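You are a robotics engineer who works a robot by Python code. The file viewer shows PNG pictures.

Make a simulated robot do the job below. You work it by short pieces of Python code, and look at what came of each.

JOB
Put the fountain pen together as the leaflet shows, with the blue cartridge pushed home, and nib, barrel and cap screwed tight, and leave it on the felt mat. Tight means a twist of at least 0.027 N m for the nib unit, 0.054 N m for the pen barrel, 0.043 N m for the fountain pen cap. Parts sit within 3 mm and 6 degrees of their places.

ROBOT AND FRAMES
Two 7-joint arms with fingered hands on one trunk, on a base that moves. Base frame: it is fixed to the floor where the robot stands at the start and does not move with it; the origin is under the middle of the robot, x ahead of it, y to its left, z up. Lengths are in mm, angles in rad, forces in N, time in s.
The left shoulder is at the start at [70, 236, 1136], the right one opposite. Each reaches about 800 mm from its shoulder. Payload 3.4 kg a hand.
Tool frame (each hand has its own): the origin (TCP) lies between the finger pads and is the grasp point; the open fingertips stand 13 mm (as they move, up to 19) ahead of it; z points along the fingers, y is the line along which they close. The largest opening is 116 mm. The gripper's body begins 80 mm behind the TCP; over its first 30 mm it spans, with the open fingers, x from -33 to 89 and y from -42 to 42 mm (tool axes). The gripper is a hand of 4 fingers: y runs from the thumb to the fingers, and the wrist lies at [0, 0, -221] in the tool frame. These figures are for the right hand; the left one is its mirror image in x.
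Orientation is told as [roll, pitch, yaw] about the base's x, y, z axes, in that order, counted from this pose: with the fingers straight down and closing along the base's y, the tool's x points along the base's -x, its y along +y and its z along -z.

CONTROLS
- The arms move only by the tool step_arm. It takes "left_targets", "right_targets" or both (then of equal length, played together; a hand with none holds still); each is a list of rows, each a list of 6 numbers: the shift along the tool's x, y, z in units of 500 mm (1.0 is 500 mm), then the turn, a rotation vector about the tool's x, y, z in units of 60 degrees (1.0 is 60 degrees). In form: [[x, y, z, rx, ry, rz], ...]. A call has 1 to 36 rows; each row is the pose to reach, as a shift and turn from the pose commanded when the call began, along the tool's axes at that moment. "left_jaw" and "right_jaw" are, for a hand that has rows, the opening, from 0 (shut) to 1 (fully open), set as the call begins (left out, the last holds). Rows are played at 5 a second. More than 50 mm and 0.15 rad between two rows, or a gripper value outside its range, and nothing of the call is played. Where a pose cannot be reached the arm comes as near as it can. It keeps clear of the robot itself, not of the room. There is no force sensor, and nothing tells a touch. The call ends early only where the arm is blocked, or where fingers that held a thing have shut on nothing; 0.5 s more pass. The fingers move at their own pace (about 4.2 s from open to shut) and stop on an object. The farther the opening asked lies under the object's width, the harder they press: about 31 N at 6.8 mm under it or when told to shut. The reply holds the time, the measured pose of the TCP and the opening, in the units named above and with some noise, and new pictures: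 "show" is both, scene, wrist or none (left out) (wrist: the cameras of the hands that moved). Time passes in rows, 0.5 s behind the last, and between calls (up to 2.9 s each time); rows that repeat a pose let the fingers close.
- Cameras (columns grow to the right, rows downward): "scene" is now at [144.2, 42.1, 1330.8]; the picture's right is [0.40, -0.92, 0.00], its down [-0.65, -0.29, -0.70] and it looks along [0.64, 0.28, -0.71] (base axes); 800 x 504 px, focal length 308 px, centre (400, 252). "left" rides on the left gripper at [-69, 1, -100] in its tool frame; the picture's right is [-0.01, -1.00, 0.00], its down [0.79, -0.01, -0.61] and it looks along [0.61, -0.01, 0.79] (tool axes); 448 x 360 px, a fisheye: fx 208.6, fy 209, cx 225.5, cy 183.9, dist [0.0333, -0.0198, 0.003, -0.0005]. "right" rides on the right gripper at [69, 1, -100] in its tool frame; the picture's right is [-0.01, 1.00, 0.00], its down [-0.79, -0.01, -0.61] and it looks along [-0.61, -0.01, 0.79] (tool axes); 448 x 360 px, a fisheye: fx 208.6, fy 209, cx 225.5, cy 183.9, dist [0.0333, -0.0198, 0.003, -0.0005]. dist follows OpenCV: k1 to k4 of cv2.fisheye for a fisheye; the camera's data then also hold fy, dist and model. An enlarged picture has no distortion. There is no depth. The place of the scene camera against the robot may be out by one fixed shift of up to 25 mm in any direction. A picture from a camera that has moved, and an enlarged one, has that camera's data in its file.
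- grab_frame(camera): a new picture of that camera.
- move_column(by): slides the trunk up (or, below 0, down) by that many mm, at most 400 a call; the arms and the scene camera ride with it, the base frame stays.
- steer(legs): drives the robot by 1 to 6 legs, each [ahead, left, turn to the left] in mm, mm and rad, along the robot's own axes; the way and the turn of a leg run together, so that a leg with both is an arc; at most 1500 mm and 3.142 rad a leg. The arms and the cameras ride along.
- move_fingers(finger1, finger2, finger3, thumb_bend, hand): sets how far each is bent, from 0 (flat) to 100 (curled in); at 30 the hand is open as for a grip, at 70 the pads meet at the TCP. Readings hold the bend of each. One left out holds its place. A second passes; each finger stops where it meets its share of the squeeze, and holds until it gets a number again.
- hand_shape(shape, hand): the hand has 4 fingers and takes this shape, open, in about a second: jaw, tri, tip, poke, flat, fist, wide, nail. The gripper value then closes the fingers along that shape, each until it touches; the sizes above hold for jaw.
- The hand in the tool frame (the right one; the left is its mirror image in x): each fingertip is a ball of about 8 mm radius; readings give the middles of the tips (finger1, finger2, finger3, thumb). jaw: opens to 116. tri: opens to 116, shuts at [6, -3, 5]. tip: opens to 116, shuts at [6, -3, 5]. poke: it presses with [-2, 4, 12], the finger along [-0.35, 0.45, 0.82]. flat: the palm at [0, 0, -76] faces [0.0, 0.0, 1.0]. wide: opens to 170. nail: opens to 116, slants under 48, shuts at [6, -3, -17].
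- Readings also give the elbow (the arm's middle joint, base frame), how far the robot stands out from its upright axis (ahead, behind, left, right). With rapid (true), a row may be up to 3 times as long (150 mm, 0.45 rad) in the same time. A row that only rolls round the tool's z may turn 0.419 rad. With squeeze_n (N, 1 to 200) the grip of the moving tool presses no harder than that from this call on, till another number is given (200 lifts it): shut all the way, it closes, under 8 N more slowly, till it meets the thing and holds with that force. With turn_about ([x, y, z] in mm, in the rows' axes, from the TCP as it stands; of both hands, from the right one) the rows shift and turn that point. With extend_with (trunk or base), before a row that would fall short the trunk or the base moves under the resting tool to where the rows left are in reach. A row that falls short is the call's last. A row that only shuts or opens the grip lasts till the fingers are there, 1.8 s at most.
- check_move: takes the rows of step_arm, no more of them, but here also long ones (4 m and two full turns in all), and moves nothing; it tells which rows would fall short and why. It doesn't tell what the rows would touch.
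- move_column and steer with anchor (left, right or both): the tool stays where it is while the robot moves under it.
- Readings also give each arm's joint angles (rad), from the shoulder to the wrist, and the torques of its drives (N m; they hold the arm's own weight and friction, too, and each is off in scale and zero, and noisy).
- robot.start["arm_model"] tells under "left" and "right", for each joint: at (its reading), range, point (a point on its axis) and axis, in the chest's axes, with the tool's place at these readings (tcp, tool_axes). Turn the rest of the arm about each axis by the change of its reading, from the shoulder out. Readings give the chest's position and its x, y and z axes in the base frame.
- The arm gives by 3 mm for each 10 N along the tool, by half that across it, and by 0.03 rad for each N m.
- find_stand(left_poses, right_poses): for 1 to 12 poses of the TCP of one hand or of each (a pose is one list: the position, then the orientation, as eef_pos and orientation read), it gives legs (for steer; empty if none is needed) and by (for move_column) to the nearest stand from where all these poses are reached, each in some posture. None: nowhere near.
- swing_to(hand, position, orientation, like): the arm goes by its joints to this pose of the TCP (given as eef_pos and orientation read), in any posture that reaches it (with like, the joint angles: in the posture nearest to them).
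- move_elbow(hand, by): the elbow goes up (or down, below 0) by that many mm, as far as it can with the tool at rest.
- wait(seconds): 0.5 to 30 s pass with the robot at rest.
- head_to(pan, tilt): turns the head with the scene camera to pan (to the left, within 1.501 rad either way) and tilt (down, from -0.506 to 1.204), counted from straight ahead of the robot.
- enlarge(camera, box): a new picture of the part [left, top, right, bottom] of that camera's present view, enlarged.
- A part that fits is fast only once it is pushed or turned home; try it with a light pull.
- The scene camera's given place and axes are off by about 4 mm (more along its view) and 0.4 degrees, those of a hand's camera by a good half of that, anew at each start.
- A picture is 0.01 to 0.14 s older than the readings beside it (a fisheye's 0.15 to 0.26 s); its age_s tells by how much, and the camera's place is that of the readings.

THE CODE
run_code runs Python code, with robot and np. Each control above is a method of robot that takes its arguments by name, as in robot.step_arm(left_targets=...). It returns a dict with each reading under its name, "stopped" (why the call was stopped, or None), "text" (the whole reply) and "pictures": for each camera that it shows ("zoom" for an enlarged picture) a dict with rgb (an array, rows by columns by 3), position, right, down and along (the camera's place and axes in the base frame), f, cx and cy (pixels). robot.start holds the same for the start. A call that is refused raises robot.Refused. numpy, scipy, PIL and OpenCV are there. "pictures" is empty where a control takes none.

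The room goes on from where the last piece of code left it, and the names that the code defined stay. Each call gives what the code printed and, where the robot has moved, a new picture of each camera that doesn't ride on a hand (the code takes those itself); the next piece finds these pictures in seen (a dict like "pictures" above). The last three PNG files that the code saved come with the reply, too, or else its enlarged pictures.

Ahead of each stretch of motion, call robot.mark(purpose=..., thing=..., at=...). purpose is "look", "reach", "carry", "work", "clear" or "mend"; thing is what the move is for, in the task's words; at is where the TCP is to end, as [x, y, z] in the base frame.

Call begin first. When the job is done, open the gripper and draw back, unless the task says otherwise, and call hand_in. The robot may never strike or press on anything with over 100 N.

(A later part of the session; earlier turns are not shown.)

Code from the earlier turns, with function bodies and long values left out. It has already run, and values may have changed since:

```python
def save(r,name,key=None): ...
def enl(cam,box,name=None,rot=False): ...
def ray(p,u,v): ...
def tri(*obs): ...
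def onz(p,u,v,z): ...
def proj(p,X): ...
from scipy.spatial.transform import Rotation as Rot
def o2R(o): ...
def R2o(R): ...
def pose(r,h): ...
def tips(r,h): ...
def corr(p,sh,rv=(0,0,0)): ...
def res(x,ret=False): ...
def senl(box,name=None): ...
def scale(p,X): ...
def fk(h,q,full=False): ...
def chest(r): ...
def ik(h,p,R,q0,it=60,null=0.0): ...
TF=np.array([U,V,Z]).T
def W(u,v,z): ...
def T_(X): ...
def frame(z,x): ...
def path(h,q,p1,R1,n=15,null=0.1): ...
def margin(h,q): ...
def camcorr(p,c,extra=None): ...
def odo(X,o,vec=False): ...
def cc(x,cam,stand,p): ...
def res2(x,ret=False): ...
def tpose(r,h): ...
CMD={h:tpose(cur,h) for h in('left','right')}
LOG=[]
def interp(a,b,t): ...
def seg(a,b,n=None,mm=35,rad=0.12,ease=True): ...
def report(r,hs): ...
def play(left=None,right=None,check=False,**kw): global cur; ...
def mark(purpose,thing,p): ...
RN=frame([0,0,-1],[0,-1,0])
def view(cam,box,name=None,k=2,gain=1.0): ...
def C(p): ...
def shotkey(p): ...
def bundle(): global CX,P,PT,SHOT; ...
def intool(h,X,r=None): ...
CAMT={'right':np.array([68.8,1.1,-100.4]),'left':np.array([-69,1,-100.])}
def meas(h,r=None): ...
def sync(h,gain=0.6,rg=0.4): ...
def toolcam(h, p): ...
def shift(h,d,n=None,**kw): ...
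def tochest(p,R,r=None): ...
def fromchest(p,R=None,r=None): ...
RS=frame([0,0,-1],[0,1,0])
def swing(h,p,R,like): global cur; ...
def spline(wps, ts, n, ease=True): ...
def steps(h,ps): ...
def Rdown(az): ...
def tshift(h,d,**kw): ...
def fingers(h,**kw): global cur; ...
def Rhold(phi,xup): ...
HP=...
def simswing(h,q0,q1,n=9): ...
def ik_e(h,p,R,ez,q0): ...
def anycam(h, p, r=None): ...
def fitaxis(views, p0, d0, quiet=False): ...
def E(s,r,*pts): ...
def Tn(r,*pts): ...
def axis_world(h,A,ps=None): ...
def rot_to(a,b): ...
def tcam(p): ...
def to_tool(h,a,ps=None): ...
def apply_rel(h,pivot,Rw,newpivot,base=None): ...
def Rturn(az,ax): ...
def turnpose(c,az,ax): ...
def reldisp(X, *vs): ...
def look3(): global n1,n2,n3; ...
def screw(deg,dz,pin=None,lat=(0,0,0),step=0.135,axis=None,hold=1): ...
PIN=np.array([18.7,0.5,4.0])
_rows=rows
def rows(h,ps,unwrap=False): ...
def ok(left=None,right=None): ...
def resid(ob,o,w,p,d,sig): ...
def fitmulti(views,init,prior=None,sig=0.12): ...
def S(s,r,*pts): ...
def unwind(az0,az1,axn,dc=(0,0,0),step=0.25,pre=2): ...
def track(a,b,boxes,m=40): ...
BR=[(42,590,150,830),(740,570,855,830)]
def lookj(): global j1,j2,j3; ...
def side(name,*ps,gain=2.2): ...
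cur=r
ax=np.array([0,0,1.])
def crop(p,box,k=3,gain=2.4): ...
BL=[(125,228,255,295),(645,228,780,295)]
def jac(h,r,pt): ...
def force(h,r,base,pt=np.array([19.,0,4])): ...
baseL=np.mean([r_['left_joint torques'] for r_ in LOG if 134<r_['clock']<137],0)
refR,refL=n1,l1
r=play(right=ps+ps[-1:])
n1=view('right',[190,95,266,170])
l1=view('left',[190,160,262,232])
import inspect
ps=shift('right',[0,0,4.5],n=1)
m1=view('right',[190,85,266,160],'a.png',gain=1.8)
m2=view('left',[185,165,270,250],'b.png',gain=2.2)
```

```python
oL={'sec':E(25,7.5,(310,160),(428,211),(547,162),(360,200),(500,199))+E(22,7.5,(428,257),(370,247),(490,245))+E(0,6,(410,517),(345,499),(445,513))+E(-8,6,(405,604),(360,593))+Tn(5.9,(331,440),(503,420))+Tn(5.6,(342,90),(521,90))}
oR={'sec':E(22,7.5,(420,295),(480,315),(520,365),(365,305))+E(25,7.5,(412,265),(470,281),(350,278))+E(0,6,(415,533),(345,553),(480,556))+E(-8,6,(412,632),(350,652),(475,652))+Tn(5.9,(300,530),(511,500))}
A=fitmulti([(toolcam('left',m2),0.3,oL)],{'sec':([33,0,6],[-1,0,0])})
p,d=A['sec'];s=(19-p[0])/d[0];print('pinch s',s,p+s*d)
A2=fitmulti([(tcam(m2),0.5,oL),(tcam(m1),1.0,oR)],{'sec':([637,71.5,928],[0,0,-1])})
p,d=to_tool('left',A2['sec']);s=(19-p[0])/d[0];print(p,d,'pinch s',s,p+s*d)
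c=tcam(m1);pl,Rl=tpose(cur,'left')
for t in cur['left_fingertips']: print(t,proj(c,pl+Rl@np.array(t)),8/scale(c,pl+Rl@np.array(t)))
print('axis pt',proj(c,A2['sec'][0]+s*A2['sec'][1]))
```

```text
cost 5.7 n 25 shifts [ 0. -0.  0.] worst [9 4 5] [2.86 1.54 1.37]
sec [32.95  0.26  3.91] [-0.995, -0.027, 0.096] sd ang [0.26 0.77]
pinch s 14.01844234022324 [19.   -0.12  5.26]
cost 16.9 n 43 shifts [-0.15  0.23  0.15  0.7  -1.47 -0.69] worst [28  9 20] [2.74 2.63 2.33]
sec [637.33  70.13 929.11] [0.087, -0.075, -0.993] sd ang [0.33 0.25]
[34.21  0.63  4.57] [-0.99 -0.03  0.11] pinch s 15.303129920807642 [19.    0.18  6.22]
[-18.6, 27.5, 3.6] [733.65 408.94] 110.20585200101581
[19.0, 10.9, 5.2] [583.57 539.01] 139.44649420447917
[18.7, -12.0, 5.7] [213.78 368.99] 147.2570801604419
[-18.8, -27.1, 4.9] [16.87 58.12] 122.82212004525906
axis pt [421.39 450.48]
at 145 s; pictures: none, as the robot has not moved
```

```python
def spheres(h,ya,yb):
    m=1 if h=='right' else -1;o=[]
    for x,y0 in((19*m,ya),(-19*m,yb)):
        for sg in(1,-1):
            ch=[(y0,5,9.5),(y0+(70-y0)*.33,-20,10.5),(y0+(70-y0)*.65,-50,14),(32,-88,15)]
            for a,b in zip(ch,ch[1:]):
                for t in np.linspace(0,1,6): 
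                    y,z,r=np.array(a)+t*(np.array(b)-np.array(a));o.append((x,sg*y,z,r))
    for z in(-118,-150,-185,-221): o.append((0,0,z,48))
    for x in(50,72): 
        for z in(-103,-112): o.append((x*m,0,z,22))
    return np.array(o)
def place(sp,ps): return np.c_[sp[:,:3]@ps[1].T+ps[0],sp[:,3]]
def rod(a,b,r,n=10): return np.c_[np.linspace(a,b,n),np.full(n,r)]
def gapof(a,b): return float((np.linalg.norm(a[:,None,:3]-b[None,:,:3],axis=2)-a[:,None,3]-b[None,:,3]).min())
OBS={'red':rod([676.7,-92.4,796],[676.7,-92.4,842],3.8),'stand':rod([650,-169,790],[650,-169,860],30),'marker':rod([694,-273,800],[694,-273,930],14),
     'cap':rod([695.4,169,791.4],[695.7,215,791.5],9.5)}
dsec=np.array([-0.995,-0.027,0.096]);dsec/=np.linalg.norm(dsec)
R0=Rhold(57,-1);RL1=rot_to(R0@dsec,np.array([0,0,1.]))@R0
pL1=np.array([635,72,880.])
p0,Rl0=CMD['left'];Rz=lambda a:Rot.from_rotvec([0,0,a]).as_matrix()
# which roll sense is j7 +
q=np.array(cur['left_joint angles']);Ra=fk('left',q)[1];Rb=fk('left',q+np.r_[np.zeros(6),0.1])[1];sg=np.sign(Rot.from_matrix(Ra.T@Rb).as_rotvec()[2]);print('sense',sg)
dv=Rot.from_matrix(RL1@(Rl0@Rz(sg*np.pi)).T).as_rotvec()
ts=np.linspace(0,1,14)[1:];ts=0.45*ts+0.55*(3*ts**2-2*ts**3)
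Lp=[CMD['left']]*7+[(p0+t*(pL1-p0),Rot.from_rotvec(t*dv).as_matrix()@Rl0@Rz(sg*np.pi*t)) for t in ts]
pr,Rr=CMD['right'];RC=Rdown(-55);cC=np.array([676.7,-58.5,845.])
pre=cC+[0,0,20]-RC@PIN
Rp=[CMD['right']]*2+spline([(pr,Rr),(pr+[0,0,38],Rr),(pr+[12,-35,48],interp((pr,Rr),(pr,RC),.3)[1]),(pre+[-3,10,55],RC),(pre,RC)],[0,.17,.33,.72,1],17)
Lp+=Lp[-1:];Rp+=Rp[-1:]*(len(Lp)-len(Rp))
SL=np.vstack([spheres('left',27,11.5),rod([0,0,7],[38,0,3.5],6.5),rod([40,0,3],[61,1,1],3.5)]);SR=spheres('right',19,19)
for i,(a,b) in enumerate(zip(Lp,Rp)):
    A_,B_=place(SL,a),place(SR,b)
    print(i,b[0],'hands',round(gapof(A_,B_),1),'Llow',round((A_[:,2]-A_[:,3]).min()),{k:round(gapof(B_,o)) for k,o in OBS.items()})
print(steps('left',Lp),steps('right',Rp))
ok(left=Lp,right=Rp)
```

```text
sense -1.0
0 [619.84  81.4  938.69] hands -0.5 Llow 800 {'red': 168, 'stand': 192, 'marker': 288, 'cap': 151}
1 [619.84  81.4  938.69] hands -0.5 Llow 800 {'red': 168, 'stand': 192, 'marker': 288, 'cap': 151}
2 [619.84  81.4  955.61] hands 4.9 Llow 800 {'red': 177, 'stand': 201, 'marker': 291, 'cap': 165}
3 [619.84  81.4  969.09] hands 6.3 Llow 800 {'red': 185, 'stand': 207, 'marker': 295, 'cap': 177}
4 [619.88  81.28 977.32] hands 10.5 Llow 800 {'red': 190, 'stand': 211, 'marker': 297, 'cap': 184}
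5 [622.98  72.01 982.55] hands 12.6 Llow 800 {'red': 186, 'stand': 206, 'marker': 290, 'cap': 192}
6 [628.63  55.46 986.02] hands 16.3 Llow 800 {'red': 176, 'stand': 193, 'marker': 277, 'cap': 202}
7 [633.7   41.38 986.29] hands 18.0 Llow 800 {'red': 167, 'stand': 181, 'marker': 265, 'cap': 206}
8 [639.13  27.38 981.99] hands 29.2 Llow 802 {'red': 154, 'stand': 167, 'marker': 251, 'cap': 207}
9 [645.04  12.63 973.89] hands 44.8 Llow 807 {'red': 139, 'stand': 150, 'marker': 235, 'cap': 206}
10 [650.93  -1.77 963.14] hands 49.1 Llow 817 {'red': 122, 'stand': 132, 'marker': 219, 'cap': 205}
11 [656.25 -14.72 950.9 ] hands 55.9 Llow 816 {'red': 105, 'stand': 114, 'marker': 200, 'cap': 204}
12 [660.47 -25.14 938.33] hands 57.4 Llow 815 {'red': 89, 'stand': 99, 'marker': 184, 'cap': 203}
13 [663.06 -31.93 926.57] hands 61.7 Llow 818 {'red': 75, 'stand': 87, 'marker': 172, 'cap': 200}
14 [664.16 -35.43 915.9 ] hands 64.7 Llow 815 {'red': 64, 'stand': 79, 'marker': 164, 'cap': 197}
15 [665.06 -38.39 904.79] hands 67.1 Llow 817 {'red': 53, 'stand': 72, 'marker': 156, 'cap': 193}
16 [665.76 -40.76 893.23] hands 68.5 Llow 817 {'red': 42, 'stand': 65, 'marker': 150, 'cap': 190}
17 [666.22 -42.33 881.28] hands 69.0 Llow 814 {'red': 31, 'stand': 59, 'marker': 145, 'cap': 186}
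18 [666.38 -42.9  869.  ] hands 68.3 Llow 812 {'red': 22, 'stand': 54, 'marker': 141, 'cap': 181}
19 [666.38 -42.9  869.  ] hands 68.0 Llow 811 {'red': 22, 'stand': 54, 'marker': 141, 'cap': 181}
20 [666.38 -42.9  869.  ] hands 68.0 Llow 811 {'red': 22, 'stand': 54, 'marker': 141, 'cap': 181}
(np.float64(1.4), 0.311) (np.float64(18.9), 0.058)
at 145 s; pictures: scene
```

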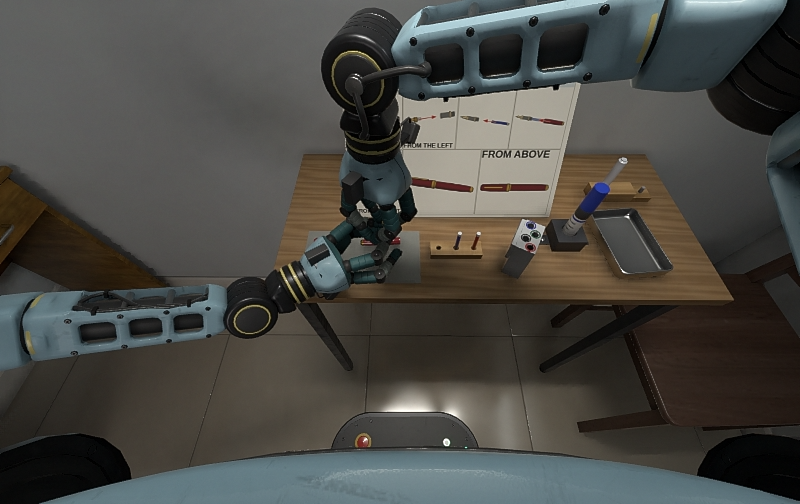

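```python
print(ok(left=Lp,right=Rp))
print(np.array(rows('left',Lp))[-5:])
```

```text
True
[[-0.02  0.    0.   -0.1   0.03 -2.48]
 [-0.03  0.    0.   -0.12  0.02 -2.71]
 [-0.03  0.    0.01 -0.13  0.01 -2.89]
 [-0.03  0.    0.01  0.14  0.    2.97]
 [-0.03  0.    0.01  0.14  0.    2.97]]
at 145 s; pictures: scene
```

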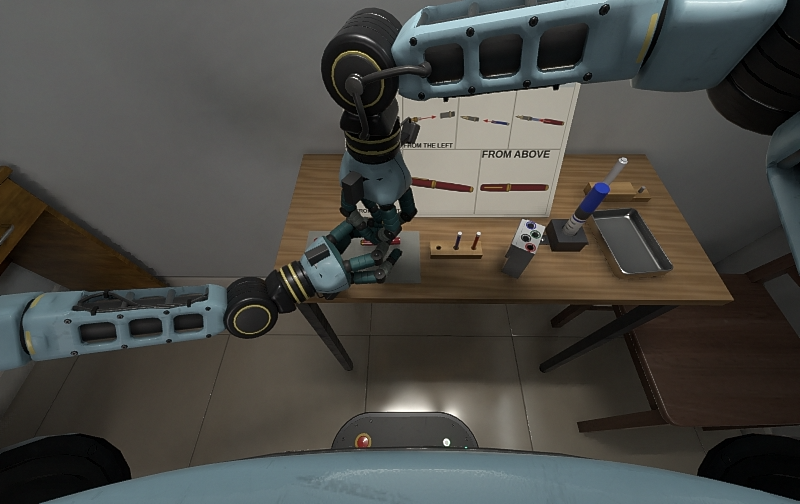

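```python
mark('reach','blue cartridge',Rp[-1][0])
play(left=Lp,right=Rp,right_jaw=0.19,rapid=True)
m1=view('right',[190,75,266,150],'a.png',gain=1.6)
m2=view('left',[185,150,275,240],'b.png',gain=1.8)
m3=view('scene',[400,60,580,220],'c.png',gain=1.0)
c=tcam(m1);pr,Rr=tpose(cur,'right');print('pred top',proj(c,cC),'hole',proj(c,[676.8,-58.6,796.3]),'scale',scale(c,cC))
```

```text
t 150.1 stopped None
left pos [633.12  70.64 880.6 ] err [-1.88 -1.36  0.6 ] rot err deg [-43.23 -85.63 -37.58] gap 39.2 fingers [57.0, 67.0, 67.0, 57.0]
  tips [[-18.6, 27.5, 3.6], [18.5, 11.3, 6.3], [18.7, -12.0, 5.7], [-18.8, -27.1, 4.9]]
  q [1.084, 0.969, -2.033, 2.025, 1.368, 0.757, 1.157] tq [9.37, 1.52, 6.2, 2.99, -0.26, 0.68, -0.02] elbow [ 438.63  486.68 1040.3 ]
right pos [665.96 -44.29 869.  ] err [-0.43 -1.4  -0.  ] rot err deg [ 92.61  10.65 -44.52] gap 22.3 tip [62.0, 63.0, 63.0, 62.0]
  tips [[19.0, 19.1, 4.6], [-18.9, 18.2, 4.3], [-19.1, -19.3, 5.2], [18.8, -19.1, 4.8]]
  q [1.861, 0.494, -2.04, 1.799, -1.384, 1.199, 0.602] tq [12.01, 1.93, 6.29, -1.97, -0.05, 0.05, -0.02] elbow [ 534.5  -299.64 1197.6 ]
pred top [-1154.17  1699.8 ] hole [-521.74  850.06] scale 0.02638428388997271
at 150 s; pictures: scene, a.png, b.png, c.png
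```

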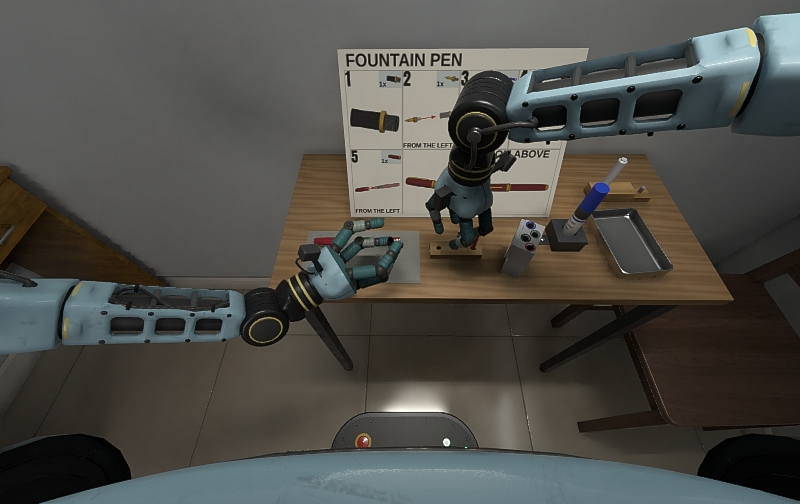

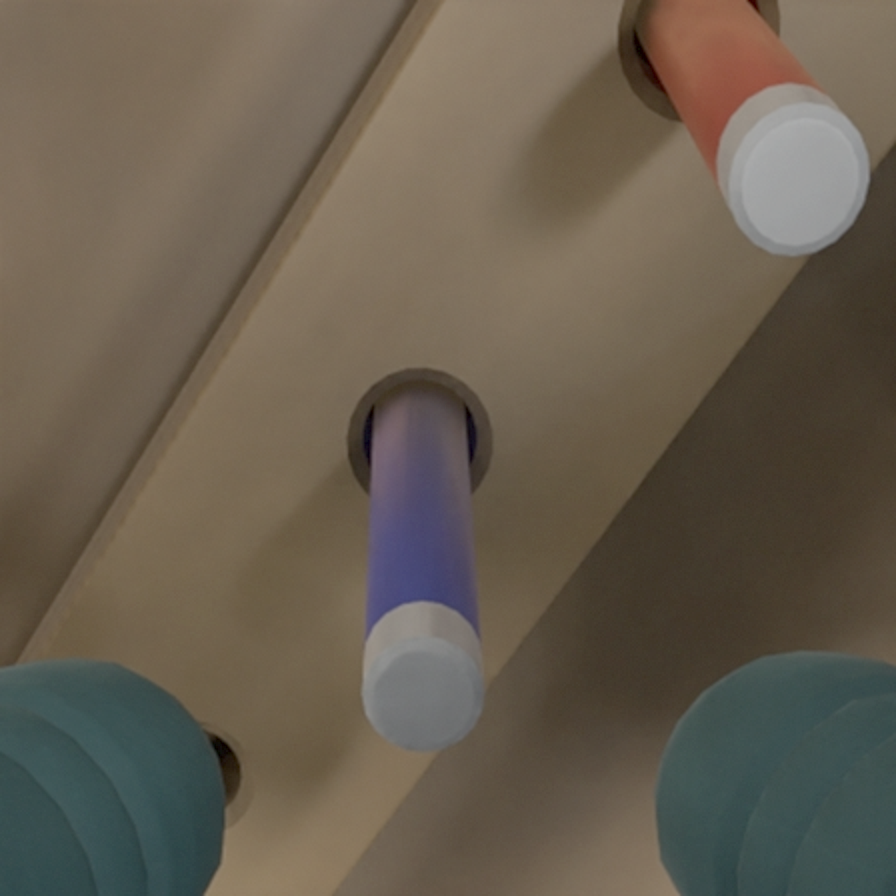

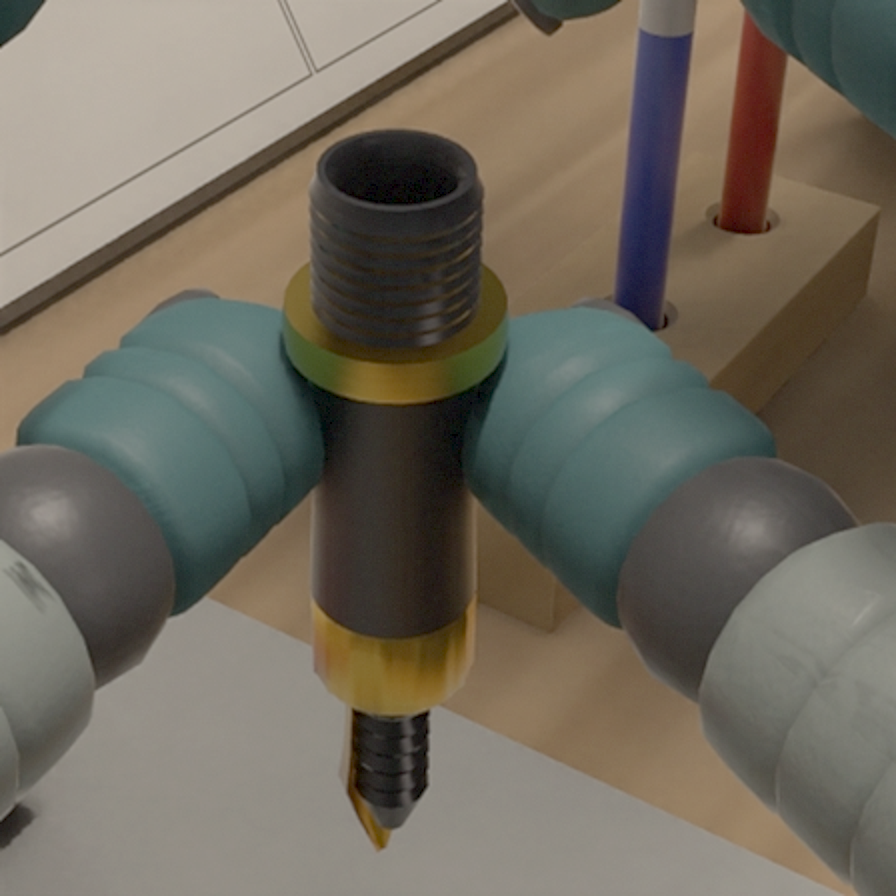

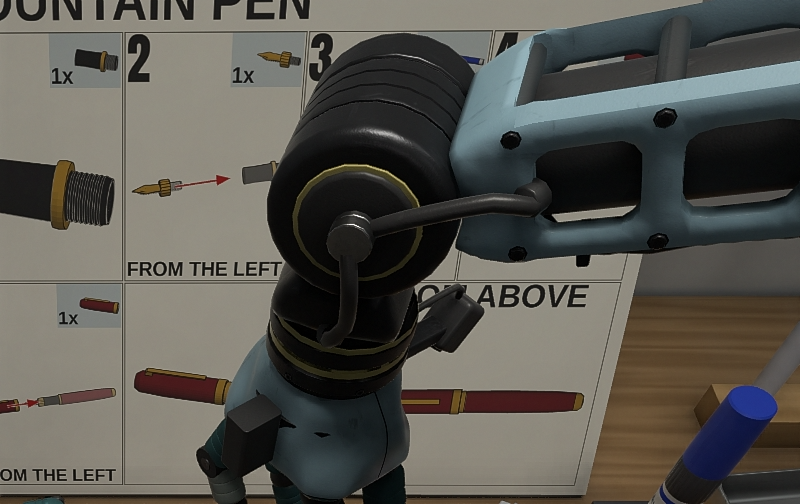

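```python
import types
used=set()
for n,f in list(globals().items()):
    if isinstance(f,types.FunctionType) and f.__globals__ is globals():
        def names(co):
            s=set(co.co_names)
            for k in co.co_consts:
                if isinstance(k,types.CodeType): s|=names(k)
            return s
        used|=names(f.__code__)
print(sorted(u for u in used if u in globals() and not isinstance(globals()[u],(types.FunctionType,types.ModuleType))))
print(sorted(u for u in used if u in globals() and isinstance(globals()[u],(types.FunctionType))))
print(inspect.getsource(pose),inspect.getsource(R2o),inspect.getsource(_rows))
R0=np.diag([-1.,1,-1])
report(cur,['left','right'])
c=tcam(m1);print('pred top',proj(c,cC),'hole',proj(c,[676.8,-58.6,796.3]),'scale',scale(c,cC))
```

```text
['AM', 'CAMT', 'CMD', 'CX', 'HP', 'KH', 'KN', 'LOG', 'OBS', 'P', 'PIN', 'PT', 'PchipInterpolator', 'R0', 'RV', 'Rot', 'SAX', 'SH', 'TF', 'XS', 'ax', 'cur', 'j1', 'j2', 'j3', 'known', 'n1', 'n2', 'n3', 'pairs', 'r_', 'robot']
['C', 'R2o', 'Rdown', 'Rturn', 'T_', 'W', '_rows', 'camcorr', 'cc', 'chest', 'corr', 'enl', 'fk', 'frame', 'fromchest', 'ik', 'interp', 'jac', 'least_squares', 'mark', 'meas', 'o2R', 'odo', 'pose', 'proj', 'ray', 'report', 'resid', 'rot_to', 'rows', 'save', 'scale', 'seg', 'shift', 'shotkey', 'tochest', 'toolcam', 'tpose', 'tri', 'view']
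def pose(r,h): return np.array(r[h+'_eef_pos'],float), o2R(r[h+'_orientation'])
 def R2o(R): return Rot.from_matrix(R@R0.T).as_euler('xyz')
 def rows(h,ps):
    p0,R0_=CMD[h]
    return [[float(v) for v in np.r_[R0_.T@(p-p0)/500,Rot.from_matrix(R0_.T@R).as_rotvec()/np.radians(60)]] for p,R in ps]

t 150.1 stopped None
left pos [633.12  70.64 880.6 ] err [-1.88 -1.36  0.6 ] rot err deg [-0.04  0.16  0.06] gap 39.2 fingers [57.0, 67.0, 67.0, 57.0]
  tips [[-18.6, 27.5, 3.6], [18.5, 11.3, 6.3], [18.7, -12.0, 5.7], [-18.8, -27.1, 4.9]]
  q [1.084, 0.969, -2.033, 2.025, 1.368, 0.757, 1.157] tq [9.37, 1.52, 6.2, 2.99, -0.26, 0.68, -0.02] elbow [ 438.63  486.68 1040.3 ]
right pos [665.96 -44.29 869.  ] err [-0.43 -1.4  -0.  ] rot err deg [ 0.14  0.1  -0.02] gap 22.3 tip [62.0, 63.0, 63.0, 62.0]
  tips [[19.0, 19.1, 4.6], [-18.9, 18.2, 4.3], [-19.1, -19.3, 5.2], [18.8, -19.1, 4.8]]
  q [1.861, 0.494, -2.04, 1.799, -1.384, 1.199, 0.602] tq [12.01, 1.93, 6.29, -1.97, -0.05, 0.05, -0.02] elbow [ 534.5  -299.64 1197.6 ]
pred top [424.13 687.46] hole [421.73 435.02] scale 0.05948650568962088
at 150 s; pictures: none, as the robot has not moved
```

```python
oL={'sec':E(25,7.5,(284,312),(396,365),(508,310),(330,352),(465,351))+E(22,7.5,(396,404),(335,393),(455,393))+E(0,6,(393,638),(335,623),(450,623))+E(-8,6,(393,716),(345,705),(440,706))+Tn(5.9,(312,560),(476,560))+Tn(5.6,(309,250),(483,250))+[('c',35,396,168)]}
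AL=fitmulti([(toolcam('left',m2),0.3,oL)],{'sec':([33,0,6],[-1,0,0])})['sec']
print(axis_world('left',AL))
ct=toolcam('right',m1);print('top in tool',onz(ct,424,692,869-845),'hole',onz(ct,420,440,869-796.3))
pm,Rm,dd=meas('right');print(pm,dd)
tg=cC+[0,0,-8]-RC@np.array([18.9,0,4.5]);tg=tg+0.4*(CMD['right'][0]-pm)*[1,1,0];print(tg)
ps=seg(CMD['right'],(tg,RC),n=4)
mark('reach','blue cartridge',tg)
play(right=ps+ps[-1:],right_jaw=0.14)
m1=view('right',[190,85,266,160],'a.png',gain=1.6)
m2=view('left',[225,110,285,190],'b.png',gain=1.4)
ct=toolcam('right',m1);print('ideal top',proj(ct,[18.9,0,-3.5]),'hole',proj(ct,[18.9,0,45.2]),scale(ct,[19,0,-3]))
```

```text
cost 1.8 n 29 shifts [-0.  0.  0.] worst [ 9 11  3] [1.2  0.67 0.6 ]
sec [33.1  -0.35  4.65] [-0.999, 0.002, 0.034] sd ang [0.19 0.46]
(array([636.25,  63.4 , 848.12]), array([-0.01,  0.07,  1.  ]))
top in tool [17.47 -0.31 24.  ] hole [17.75 -0.47 72.7 ]
[666.16 -43.96 868.4 ] [ 0.4   0.66 -1.19]
[665.95 -42.59 841.5 ]
t 151.3 stopped None
right pos [665.01 -43.46 840.5 ] err [-0.94 -0.87 -1.  ] rot err deg [ 0.14  0.1  -0.02] gap 16.8 tip [65.0, 65.0, 65.0, 64.0]
  tips [[18.0, 15.7, 4.0], [-18.9, 16.3, 4.1], [-18.6, -15.4, 3.4], [18.9, -16.4, 4.4]]
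  q [1.826, 0.469, -2.086, 1.782, -1.417, 1.141, 0.611] tq [11.57, 1.87, 5.59, -1.76, -0.16, 0.01, 0.1] elbow [ 539.75 -295.9  1184.7 ]
ideal top [431.36 774.67] hole [426.56 425.28] 0.04803284875897617
at 151 s; pictures: scene, a.png, b.png
```

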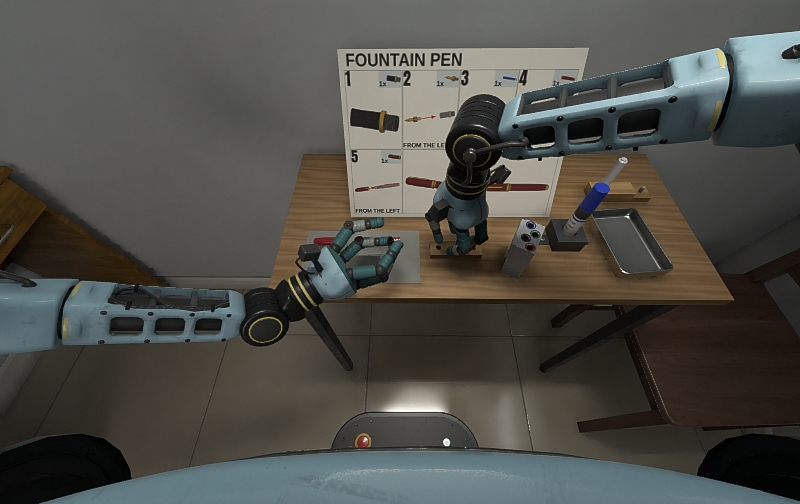

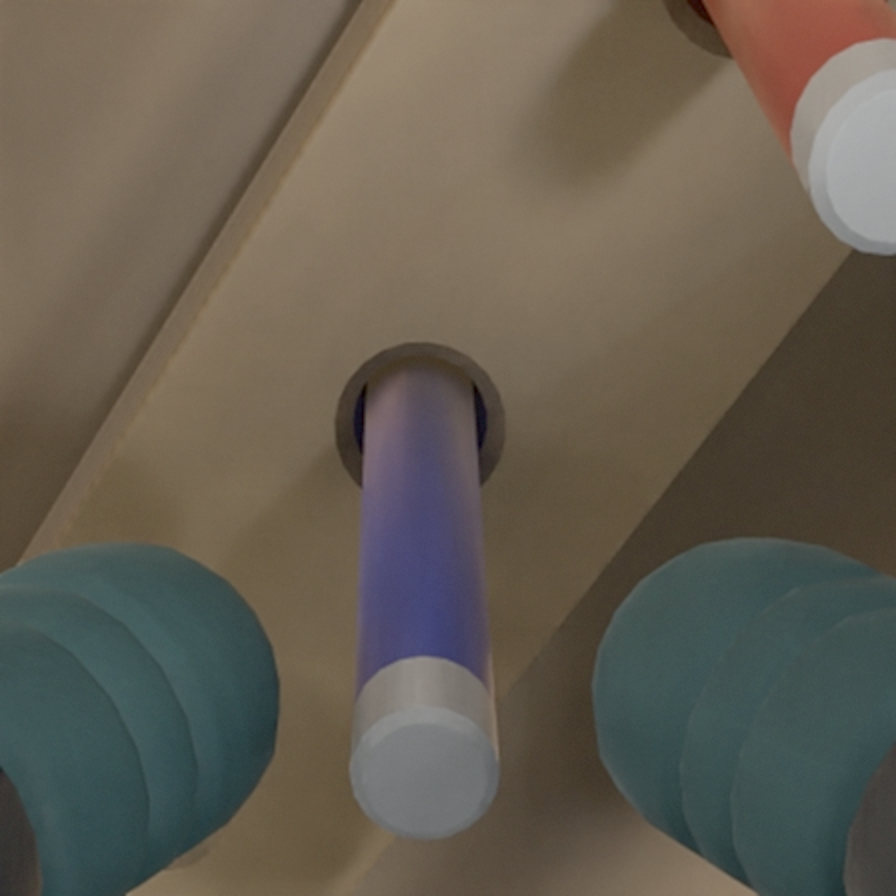

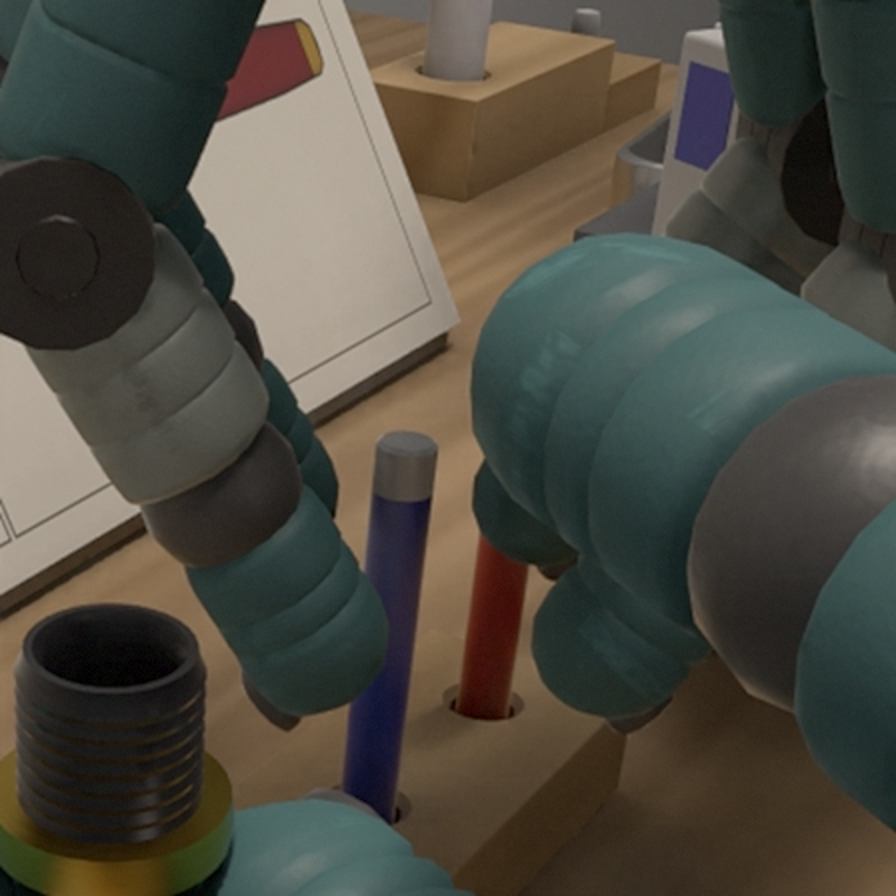

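```python
play(right=[CMD['right']],right_jaw=0,squeeze_n=10)
print(cur['left_fingertips'],cur['left_bend'])
m1=view('right',[190,85,266,160],'a.png',gain=1.6)
m2=view('left',[225,110,285,190],'b.png',gain=1.4)
```

```text
t 153.0 stopped None
right pos [664.94 -43.34 840.6 ] err [-1.01 -0.75 -0.9 ] rot err deg [ 0.14  0.1  -0.02] gap 1.1 tip [68.0, 71.0, 72.0, 71.0]
  tips [[18.2, 11.0, 3.6], [-18.5, 5.9, 2.9], [-19.0, -4.3, 2.6], [19.4, -7.1, 4.6]]
  q [1.826, 0.469, -2.086, 1.782, -1.417, 1.14, 0.611] tq [11.92, 1.36, 6.14, -1.73, -0.07, 0.11, 0.06] elbow [ 539.75 -295.9  1184.7 ]
[[-18.6, 27.5, 3.6], [18.5, 11.3, 6.3], [18.7, -12.0, 5.7], [-18.8, -27.1, 4.9]] [57.0, 67.0, 67.0, 57.0]
at 153 s; pictures: scene, a.png, b.png
```

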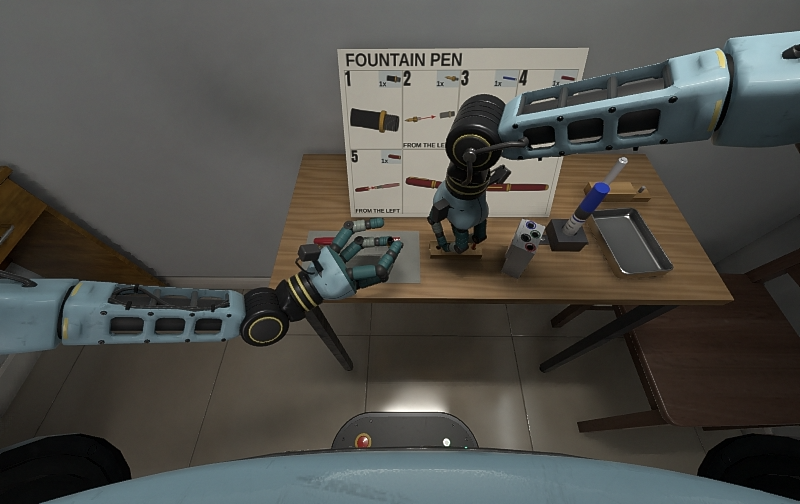

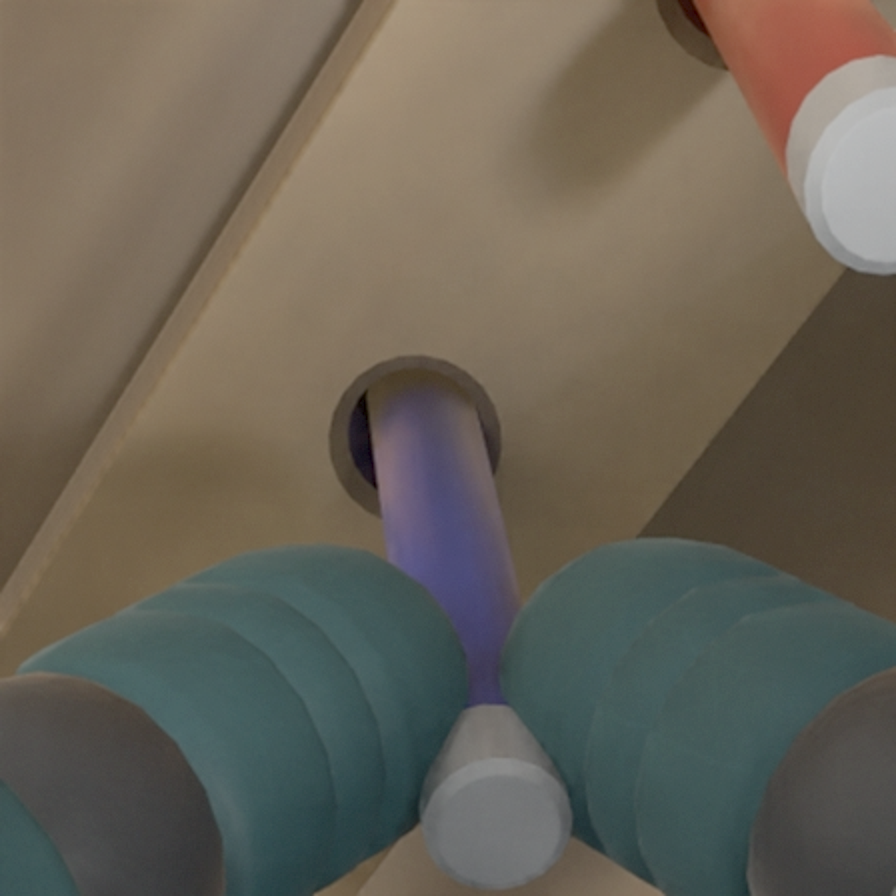

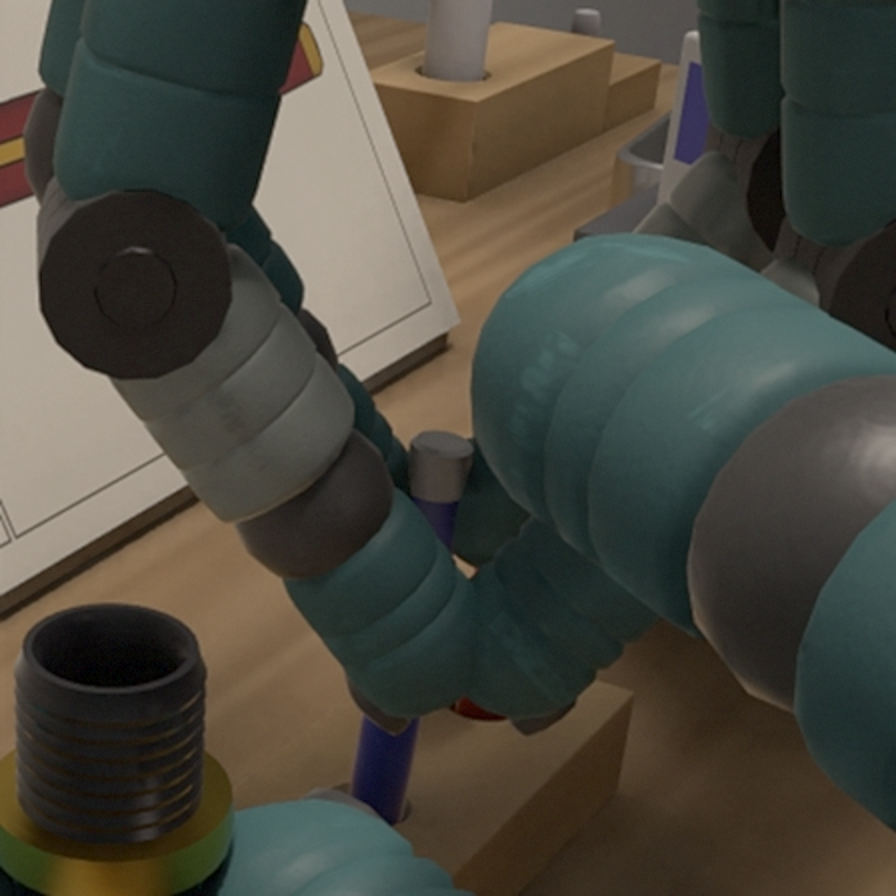

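```python
m1b=view('right',[190,85,266,160],'a.png',gain=1.6)
print(track(m1,m1b,[(420,760,580,890),(330,350,420,460),(380,380,500,560)]))
ct=toolcam('right',m1b);print('top',onz(ct,496,823,-4),'hole',onz(ct,415,440,44.5),'cart at hole',onz(ct,430,440,44.5))
for t in cur['right_fingertips']: print(proj(ct,t),8/scale(ct,t))
m3=view('scene',[435,215,495,262],'c.png',gain=1.5)
```

```text
[(0, 0, 0.99), (0, 1, 0.94), (0, 0, 0.93)]
top [16.51  3.04 -4.  ] hole [18.16 -0.86 44.5 ] cart at hole [18.15  0.12 44.5 ]
[649.42 718.69] 158.19152500117886
[ 534.59 1282.13] 132.83370294465016
[ 365.39 1293.27] 132.71210805809568
[291.45 692.06] 157.93554382539938
at 153 s; pictures: a.png, c.png
```

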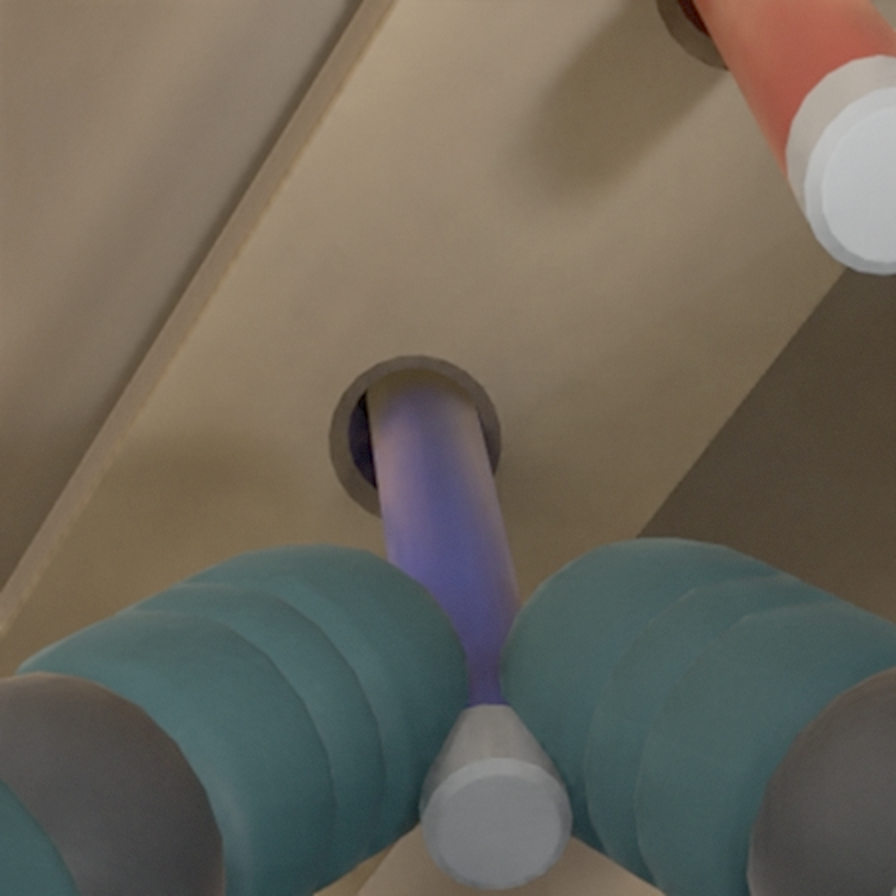

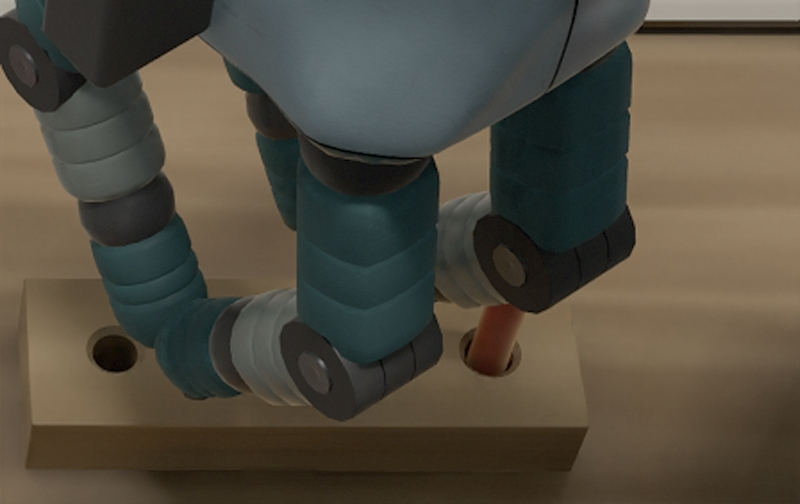

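```python
ps=tshift('right',[-0.2,-0.3,-8],n=1)
mark('carry','blue cartridge',[635,60,950])
play(right=ps+ps[-1:])
m1=view('right',[190,85,266,160],'a.png',gain=1.6)
m2=view('left',[225,110,285,190],'b.png',gain=1.4)
print(track(m1b,m1,[(420,760,580,890),(330,350,420,460),(380,380,500,560)]))
```

```text
t 153.7 stopped None
right pos [666.51 -42.26 849.6 ] err [ 0.43 -0.01  0.1 ] rot err deg [ 0.14  0.1  -0.02] gap 1.0 tip [68.0, 71.0, 72.0, 71.0]
  tips [[18.2, 11.0, 3.6], [-18.5, 5.9, 2.9], [-19.0, -4.3, 2.6], [19.4, -7.1, 4.6]]
  q [1.838, 0.473, -2.073, 1.785, -1.405, 1.155, 0.609] tq [12.31, 2.04, 6.09, -2.39, -0.03, 0.12, 0.06] elbow [ 540.94 -295.66 1187.3 ]
[(-6, 0, 0.95), (7, -17, 0.48), (5, -39, 0.63)]
at 154 s; pictures: scene, a.png, b.png
```

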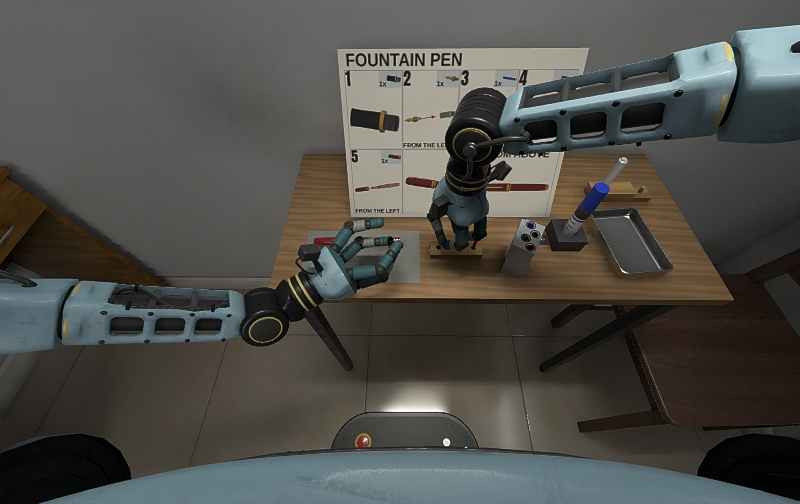

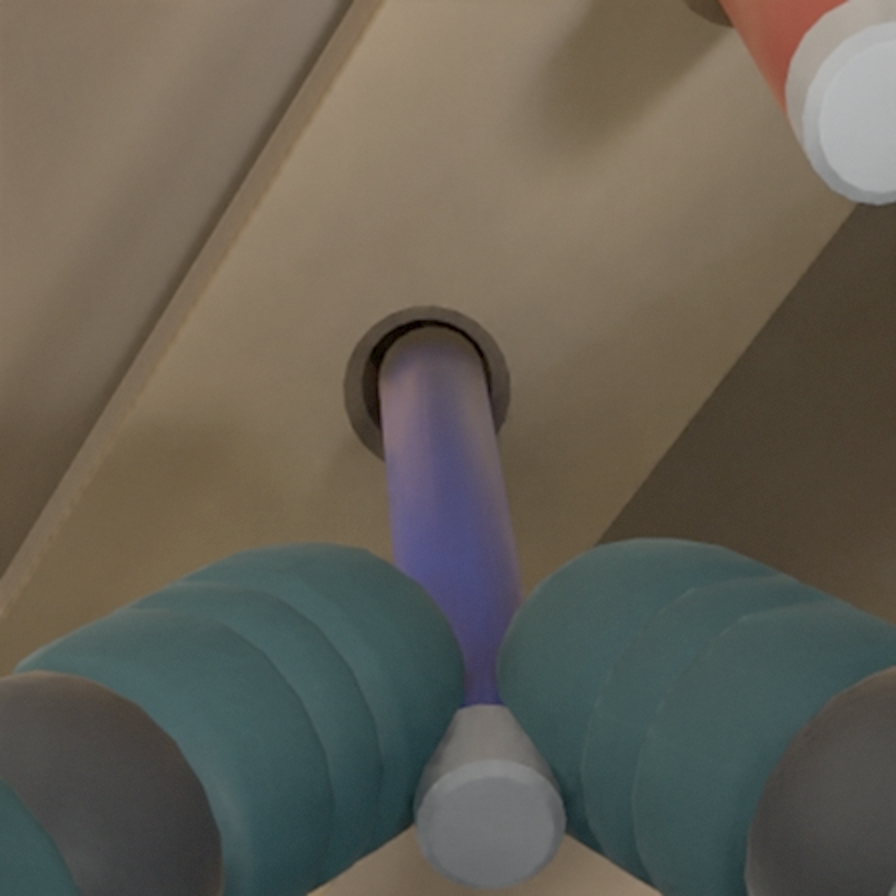

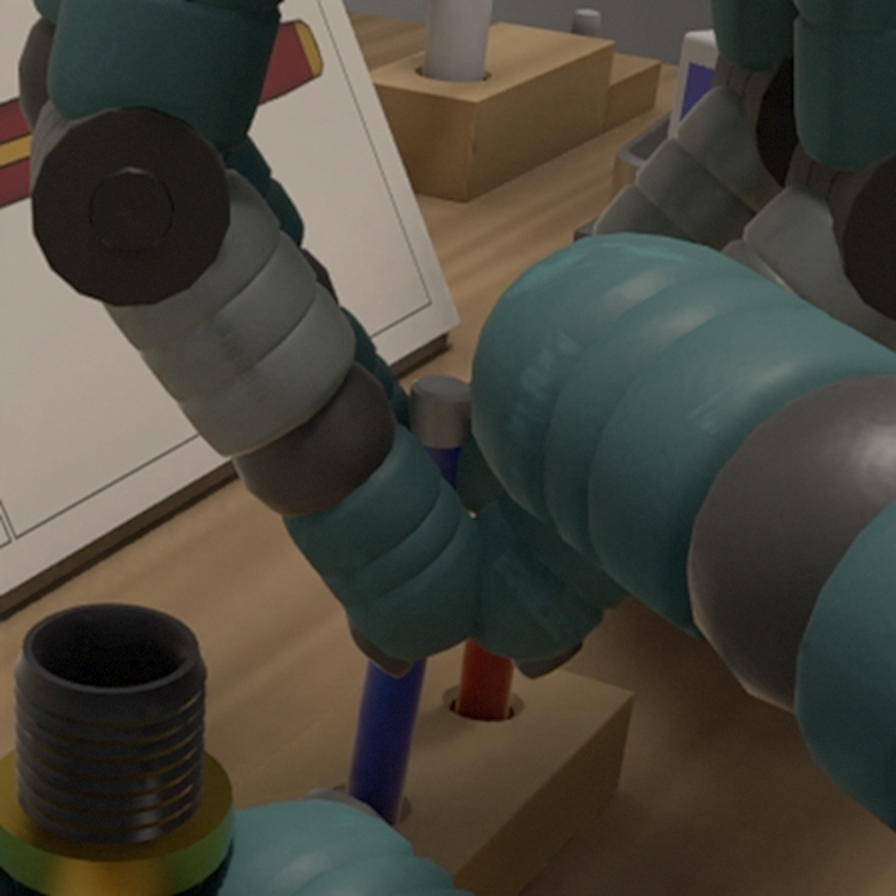

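```python
ct=toolcam('right',m1);tp_=onz(ct,490,823,-4);lo_=onz(ct,434,388,53.3);dc_=(tp_-lo_)/np.linalg.norm(tp_-lo_);print(tp_,lo_,dc_)
ACart=(tp_-61*dc_,dc_)   # tip, direction to white end
def aim(A,R,pt,axis=np.array([0,0,1.])):
    Rn=rot_to(R@A[1],axis)@R;return np.array(pt,float)-Rn@A[0],Rn
REAR=np.array([636,66,883.])
Lt=aim((AL[0]+35*AL[1],AL[1]),Rhold(57,-1),REAR)
Rt=aim(ACart,Rdown(48),REAR+[0,0,10])
a0=CMD['right']
Rp=spline([a0,(a0[0]+[0,0,22],a0[1]),(a0[0]+[-12,25,80],interp(a0,Rt,.4)[1]),(Rt[0]+[6,-16,16],interp(a0,Rt,.9)[1]),Rt],[0,.14,.45,.8,1],21)
Lp=[CMD['left']]*6+seg(CMD['left'],Lt,n=8);Rp+=Rp[-1:];Lp+=Lp[-1:]*(len(Rp)-len(Lp))
SL=np.vstack([spheres('left',27,11.5),rod([2,0,6],[38,0,4.5],6.5)]);SR=np.vstack([spheres('right',9,6),rod(tp_,tp_-58*dc_,3.6)])
print([(round(gapof(place(SL,a),place(SR,b))),round(min(gapof(place(SR,b),o) for o in OBS.values()))) for a,b in zip(Lp,Rp)])
print(steps('right',Rp),Lt[0],Rt[0])
if ok(left=Lp,right=Rp) and steps('right',Rp)[1]<.15:
    mark('carry','blue cartridge',Rt[0])
    play(left=Lp,right=Rp)
    m1=view('right',[190,85,266,160],'a.png',gain=1.6)
    m2=view('left',[185,110,275,200],'b.png',gain=1.6)
    m3=view('scene',[370,205,430,255],'c.png',gain=1.5)
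```

```text
[16.47  2.98 -4.  ] [18.56  0.75 53.3 ] [-0.04  0.04 -1.  ]
[(67, 18), (68, 21), (69, 26), (69, 28), (64, 32), (59, 37), (54, 45), (50, 55), (48, 65), (47, 75), (47, 86), (46, 99), (45, 113), (38, 126), (30, 137), (24, 147), (20, 154), (17, 158), (15, 156), (13, 151), (7, 145), (7, 145)]
(np.float64(11.7), 0.147) [633.08  71.   880.92] [622.78  55.56 950.49]
t 158.5 stopped None
left pos [633.35  71.2  881.4 ] err [0.27 0.21 0.48] rot err deg [ 0.18 -0.16  0.  ] gap 39.2 fingers [57.0, 67.0, 67.0, 57.0]
  tips [[-18.6, 27.5, 3.6], [18.5, 11.3, 6.3], [18.7, -12.0, 5.7], [-18.8, -27.1, 4.9]]
  q [1.103, 1.005, -2.021, 2.079, 1.431, 0.67, 1.07] tq [9.78, 1.9, 6.01, 3.19, -0.33, 0.66, -0.03] elbow [ 434.    495.71 1048.8 ]
right pos [622.05  54.27 951.6 ] err [-0.73 -1.29  1.11] rot err deg [ 0.23 -0.05 -0.01] gap 1.0 tip [68.0, 71.0, 72.0, 71.0]
  tips [[19.2, 9.8, 4.2], [-18.5, 5.9, 2.9], [-19.0, -4.3, 2.6], [19.4, -7.1, 4.6]]
  q [1.885, 0.229, -1.772, 1.721, -1.297, 1.456, -0.965] tq [11.51, 2.21, 6.05, -2.64, -0.19, -0.01, 0.02] elbow [ 555.46 -229.84 1214.9 ]
at 159 s; pictures: scene, a.png, b.png, c.png
```

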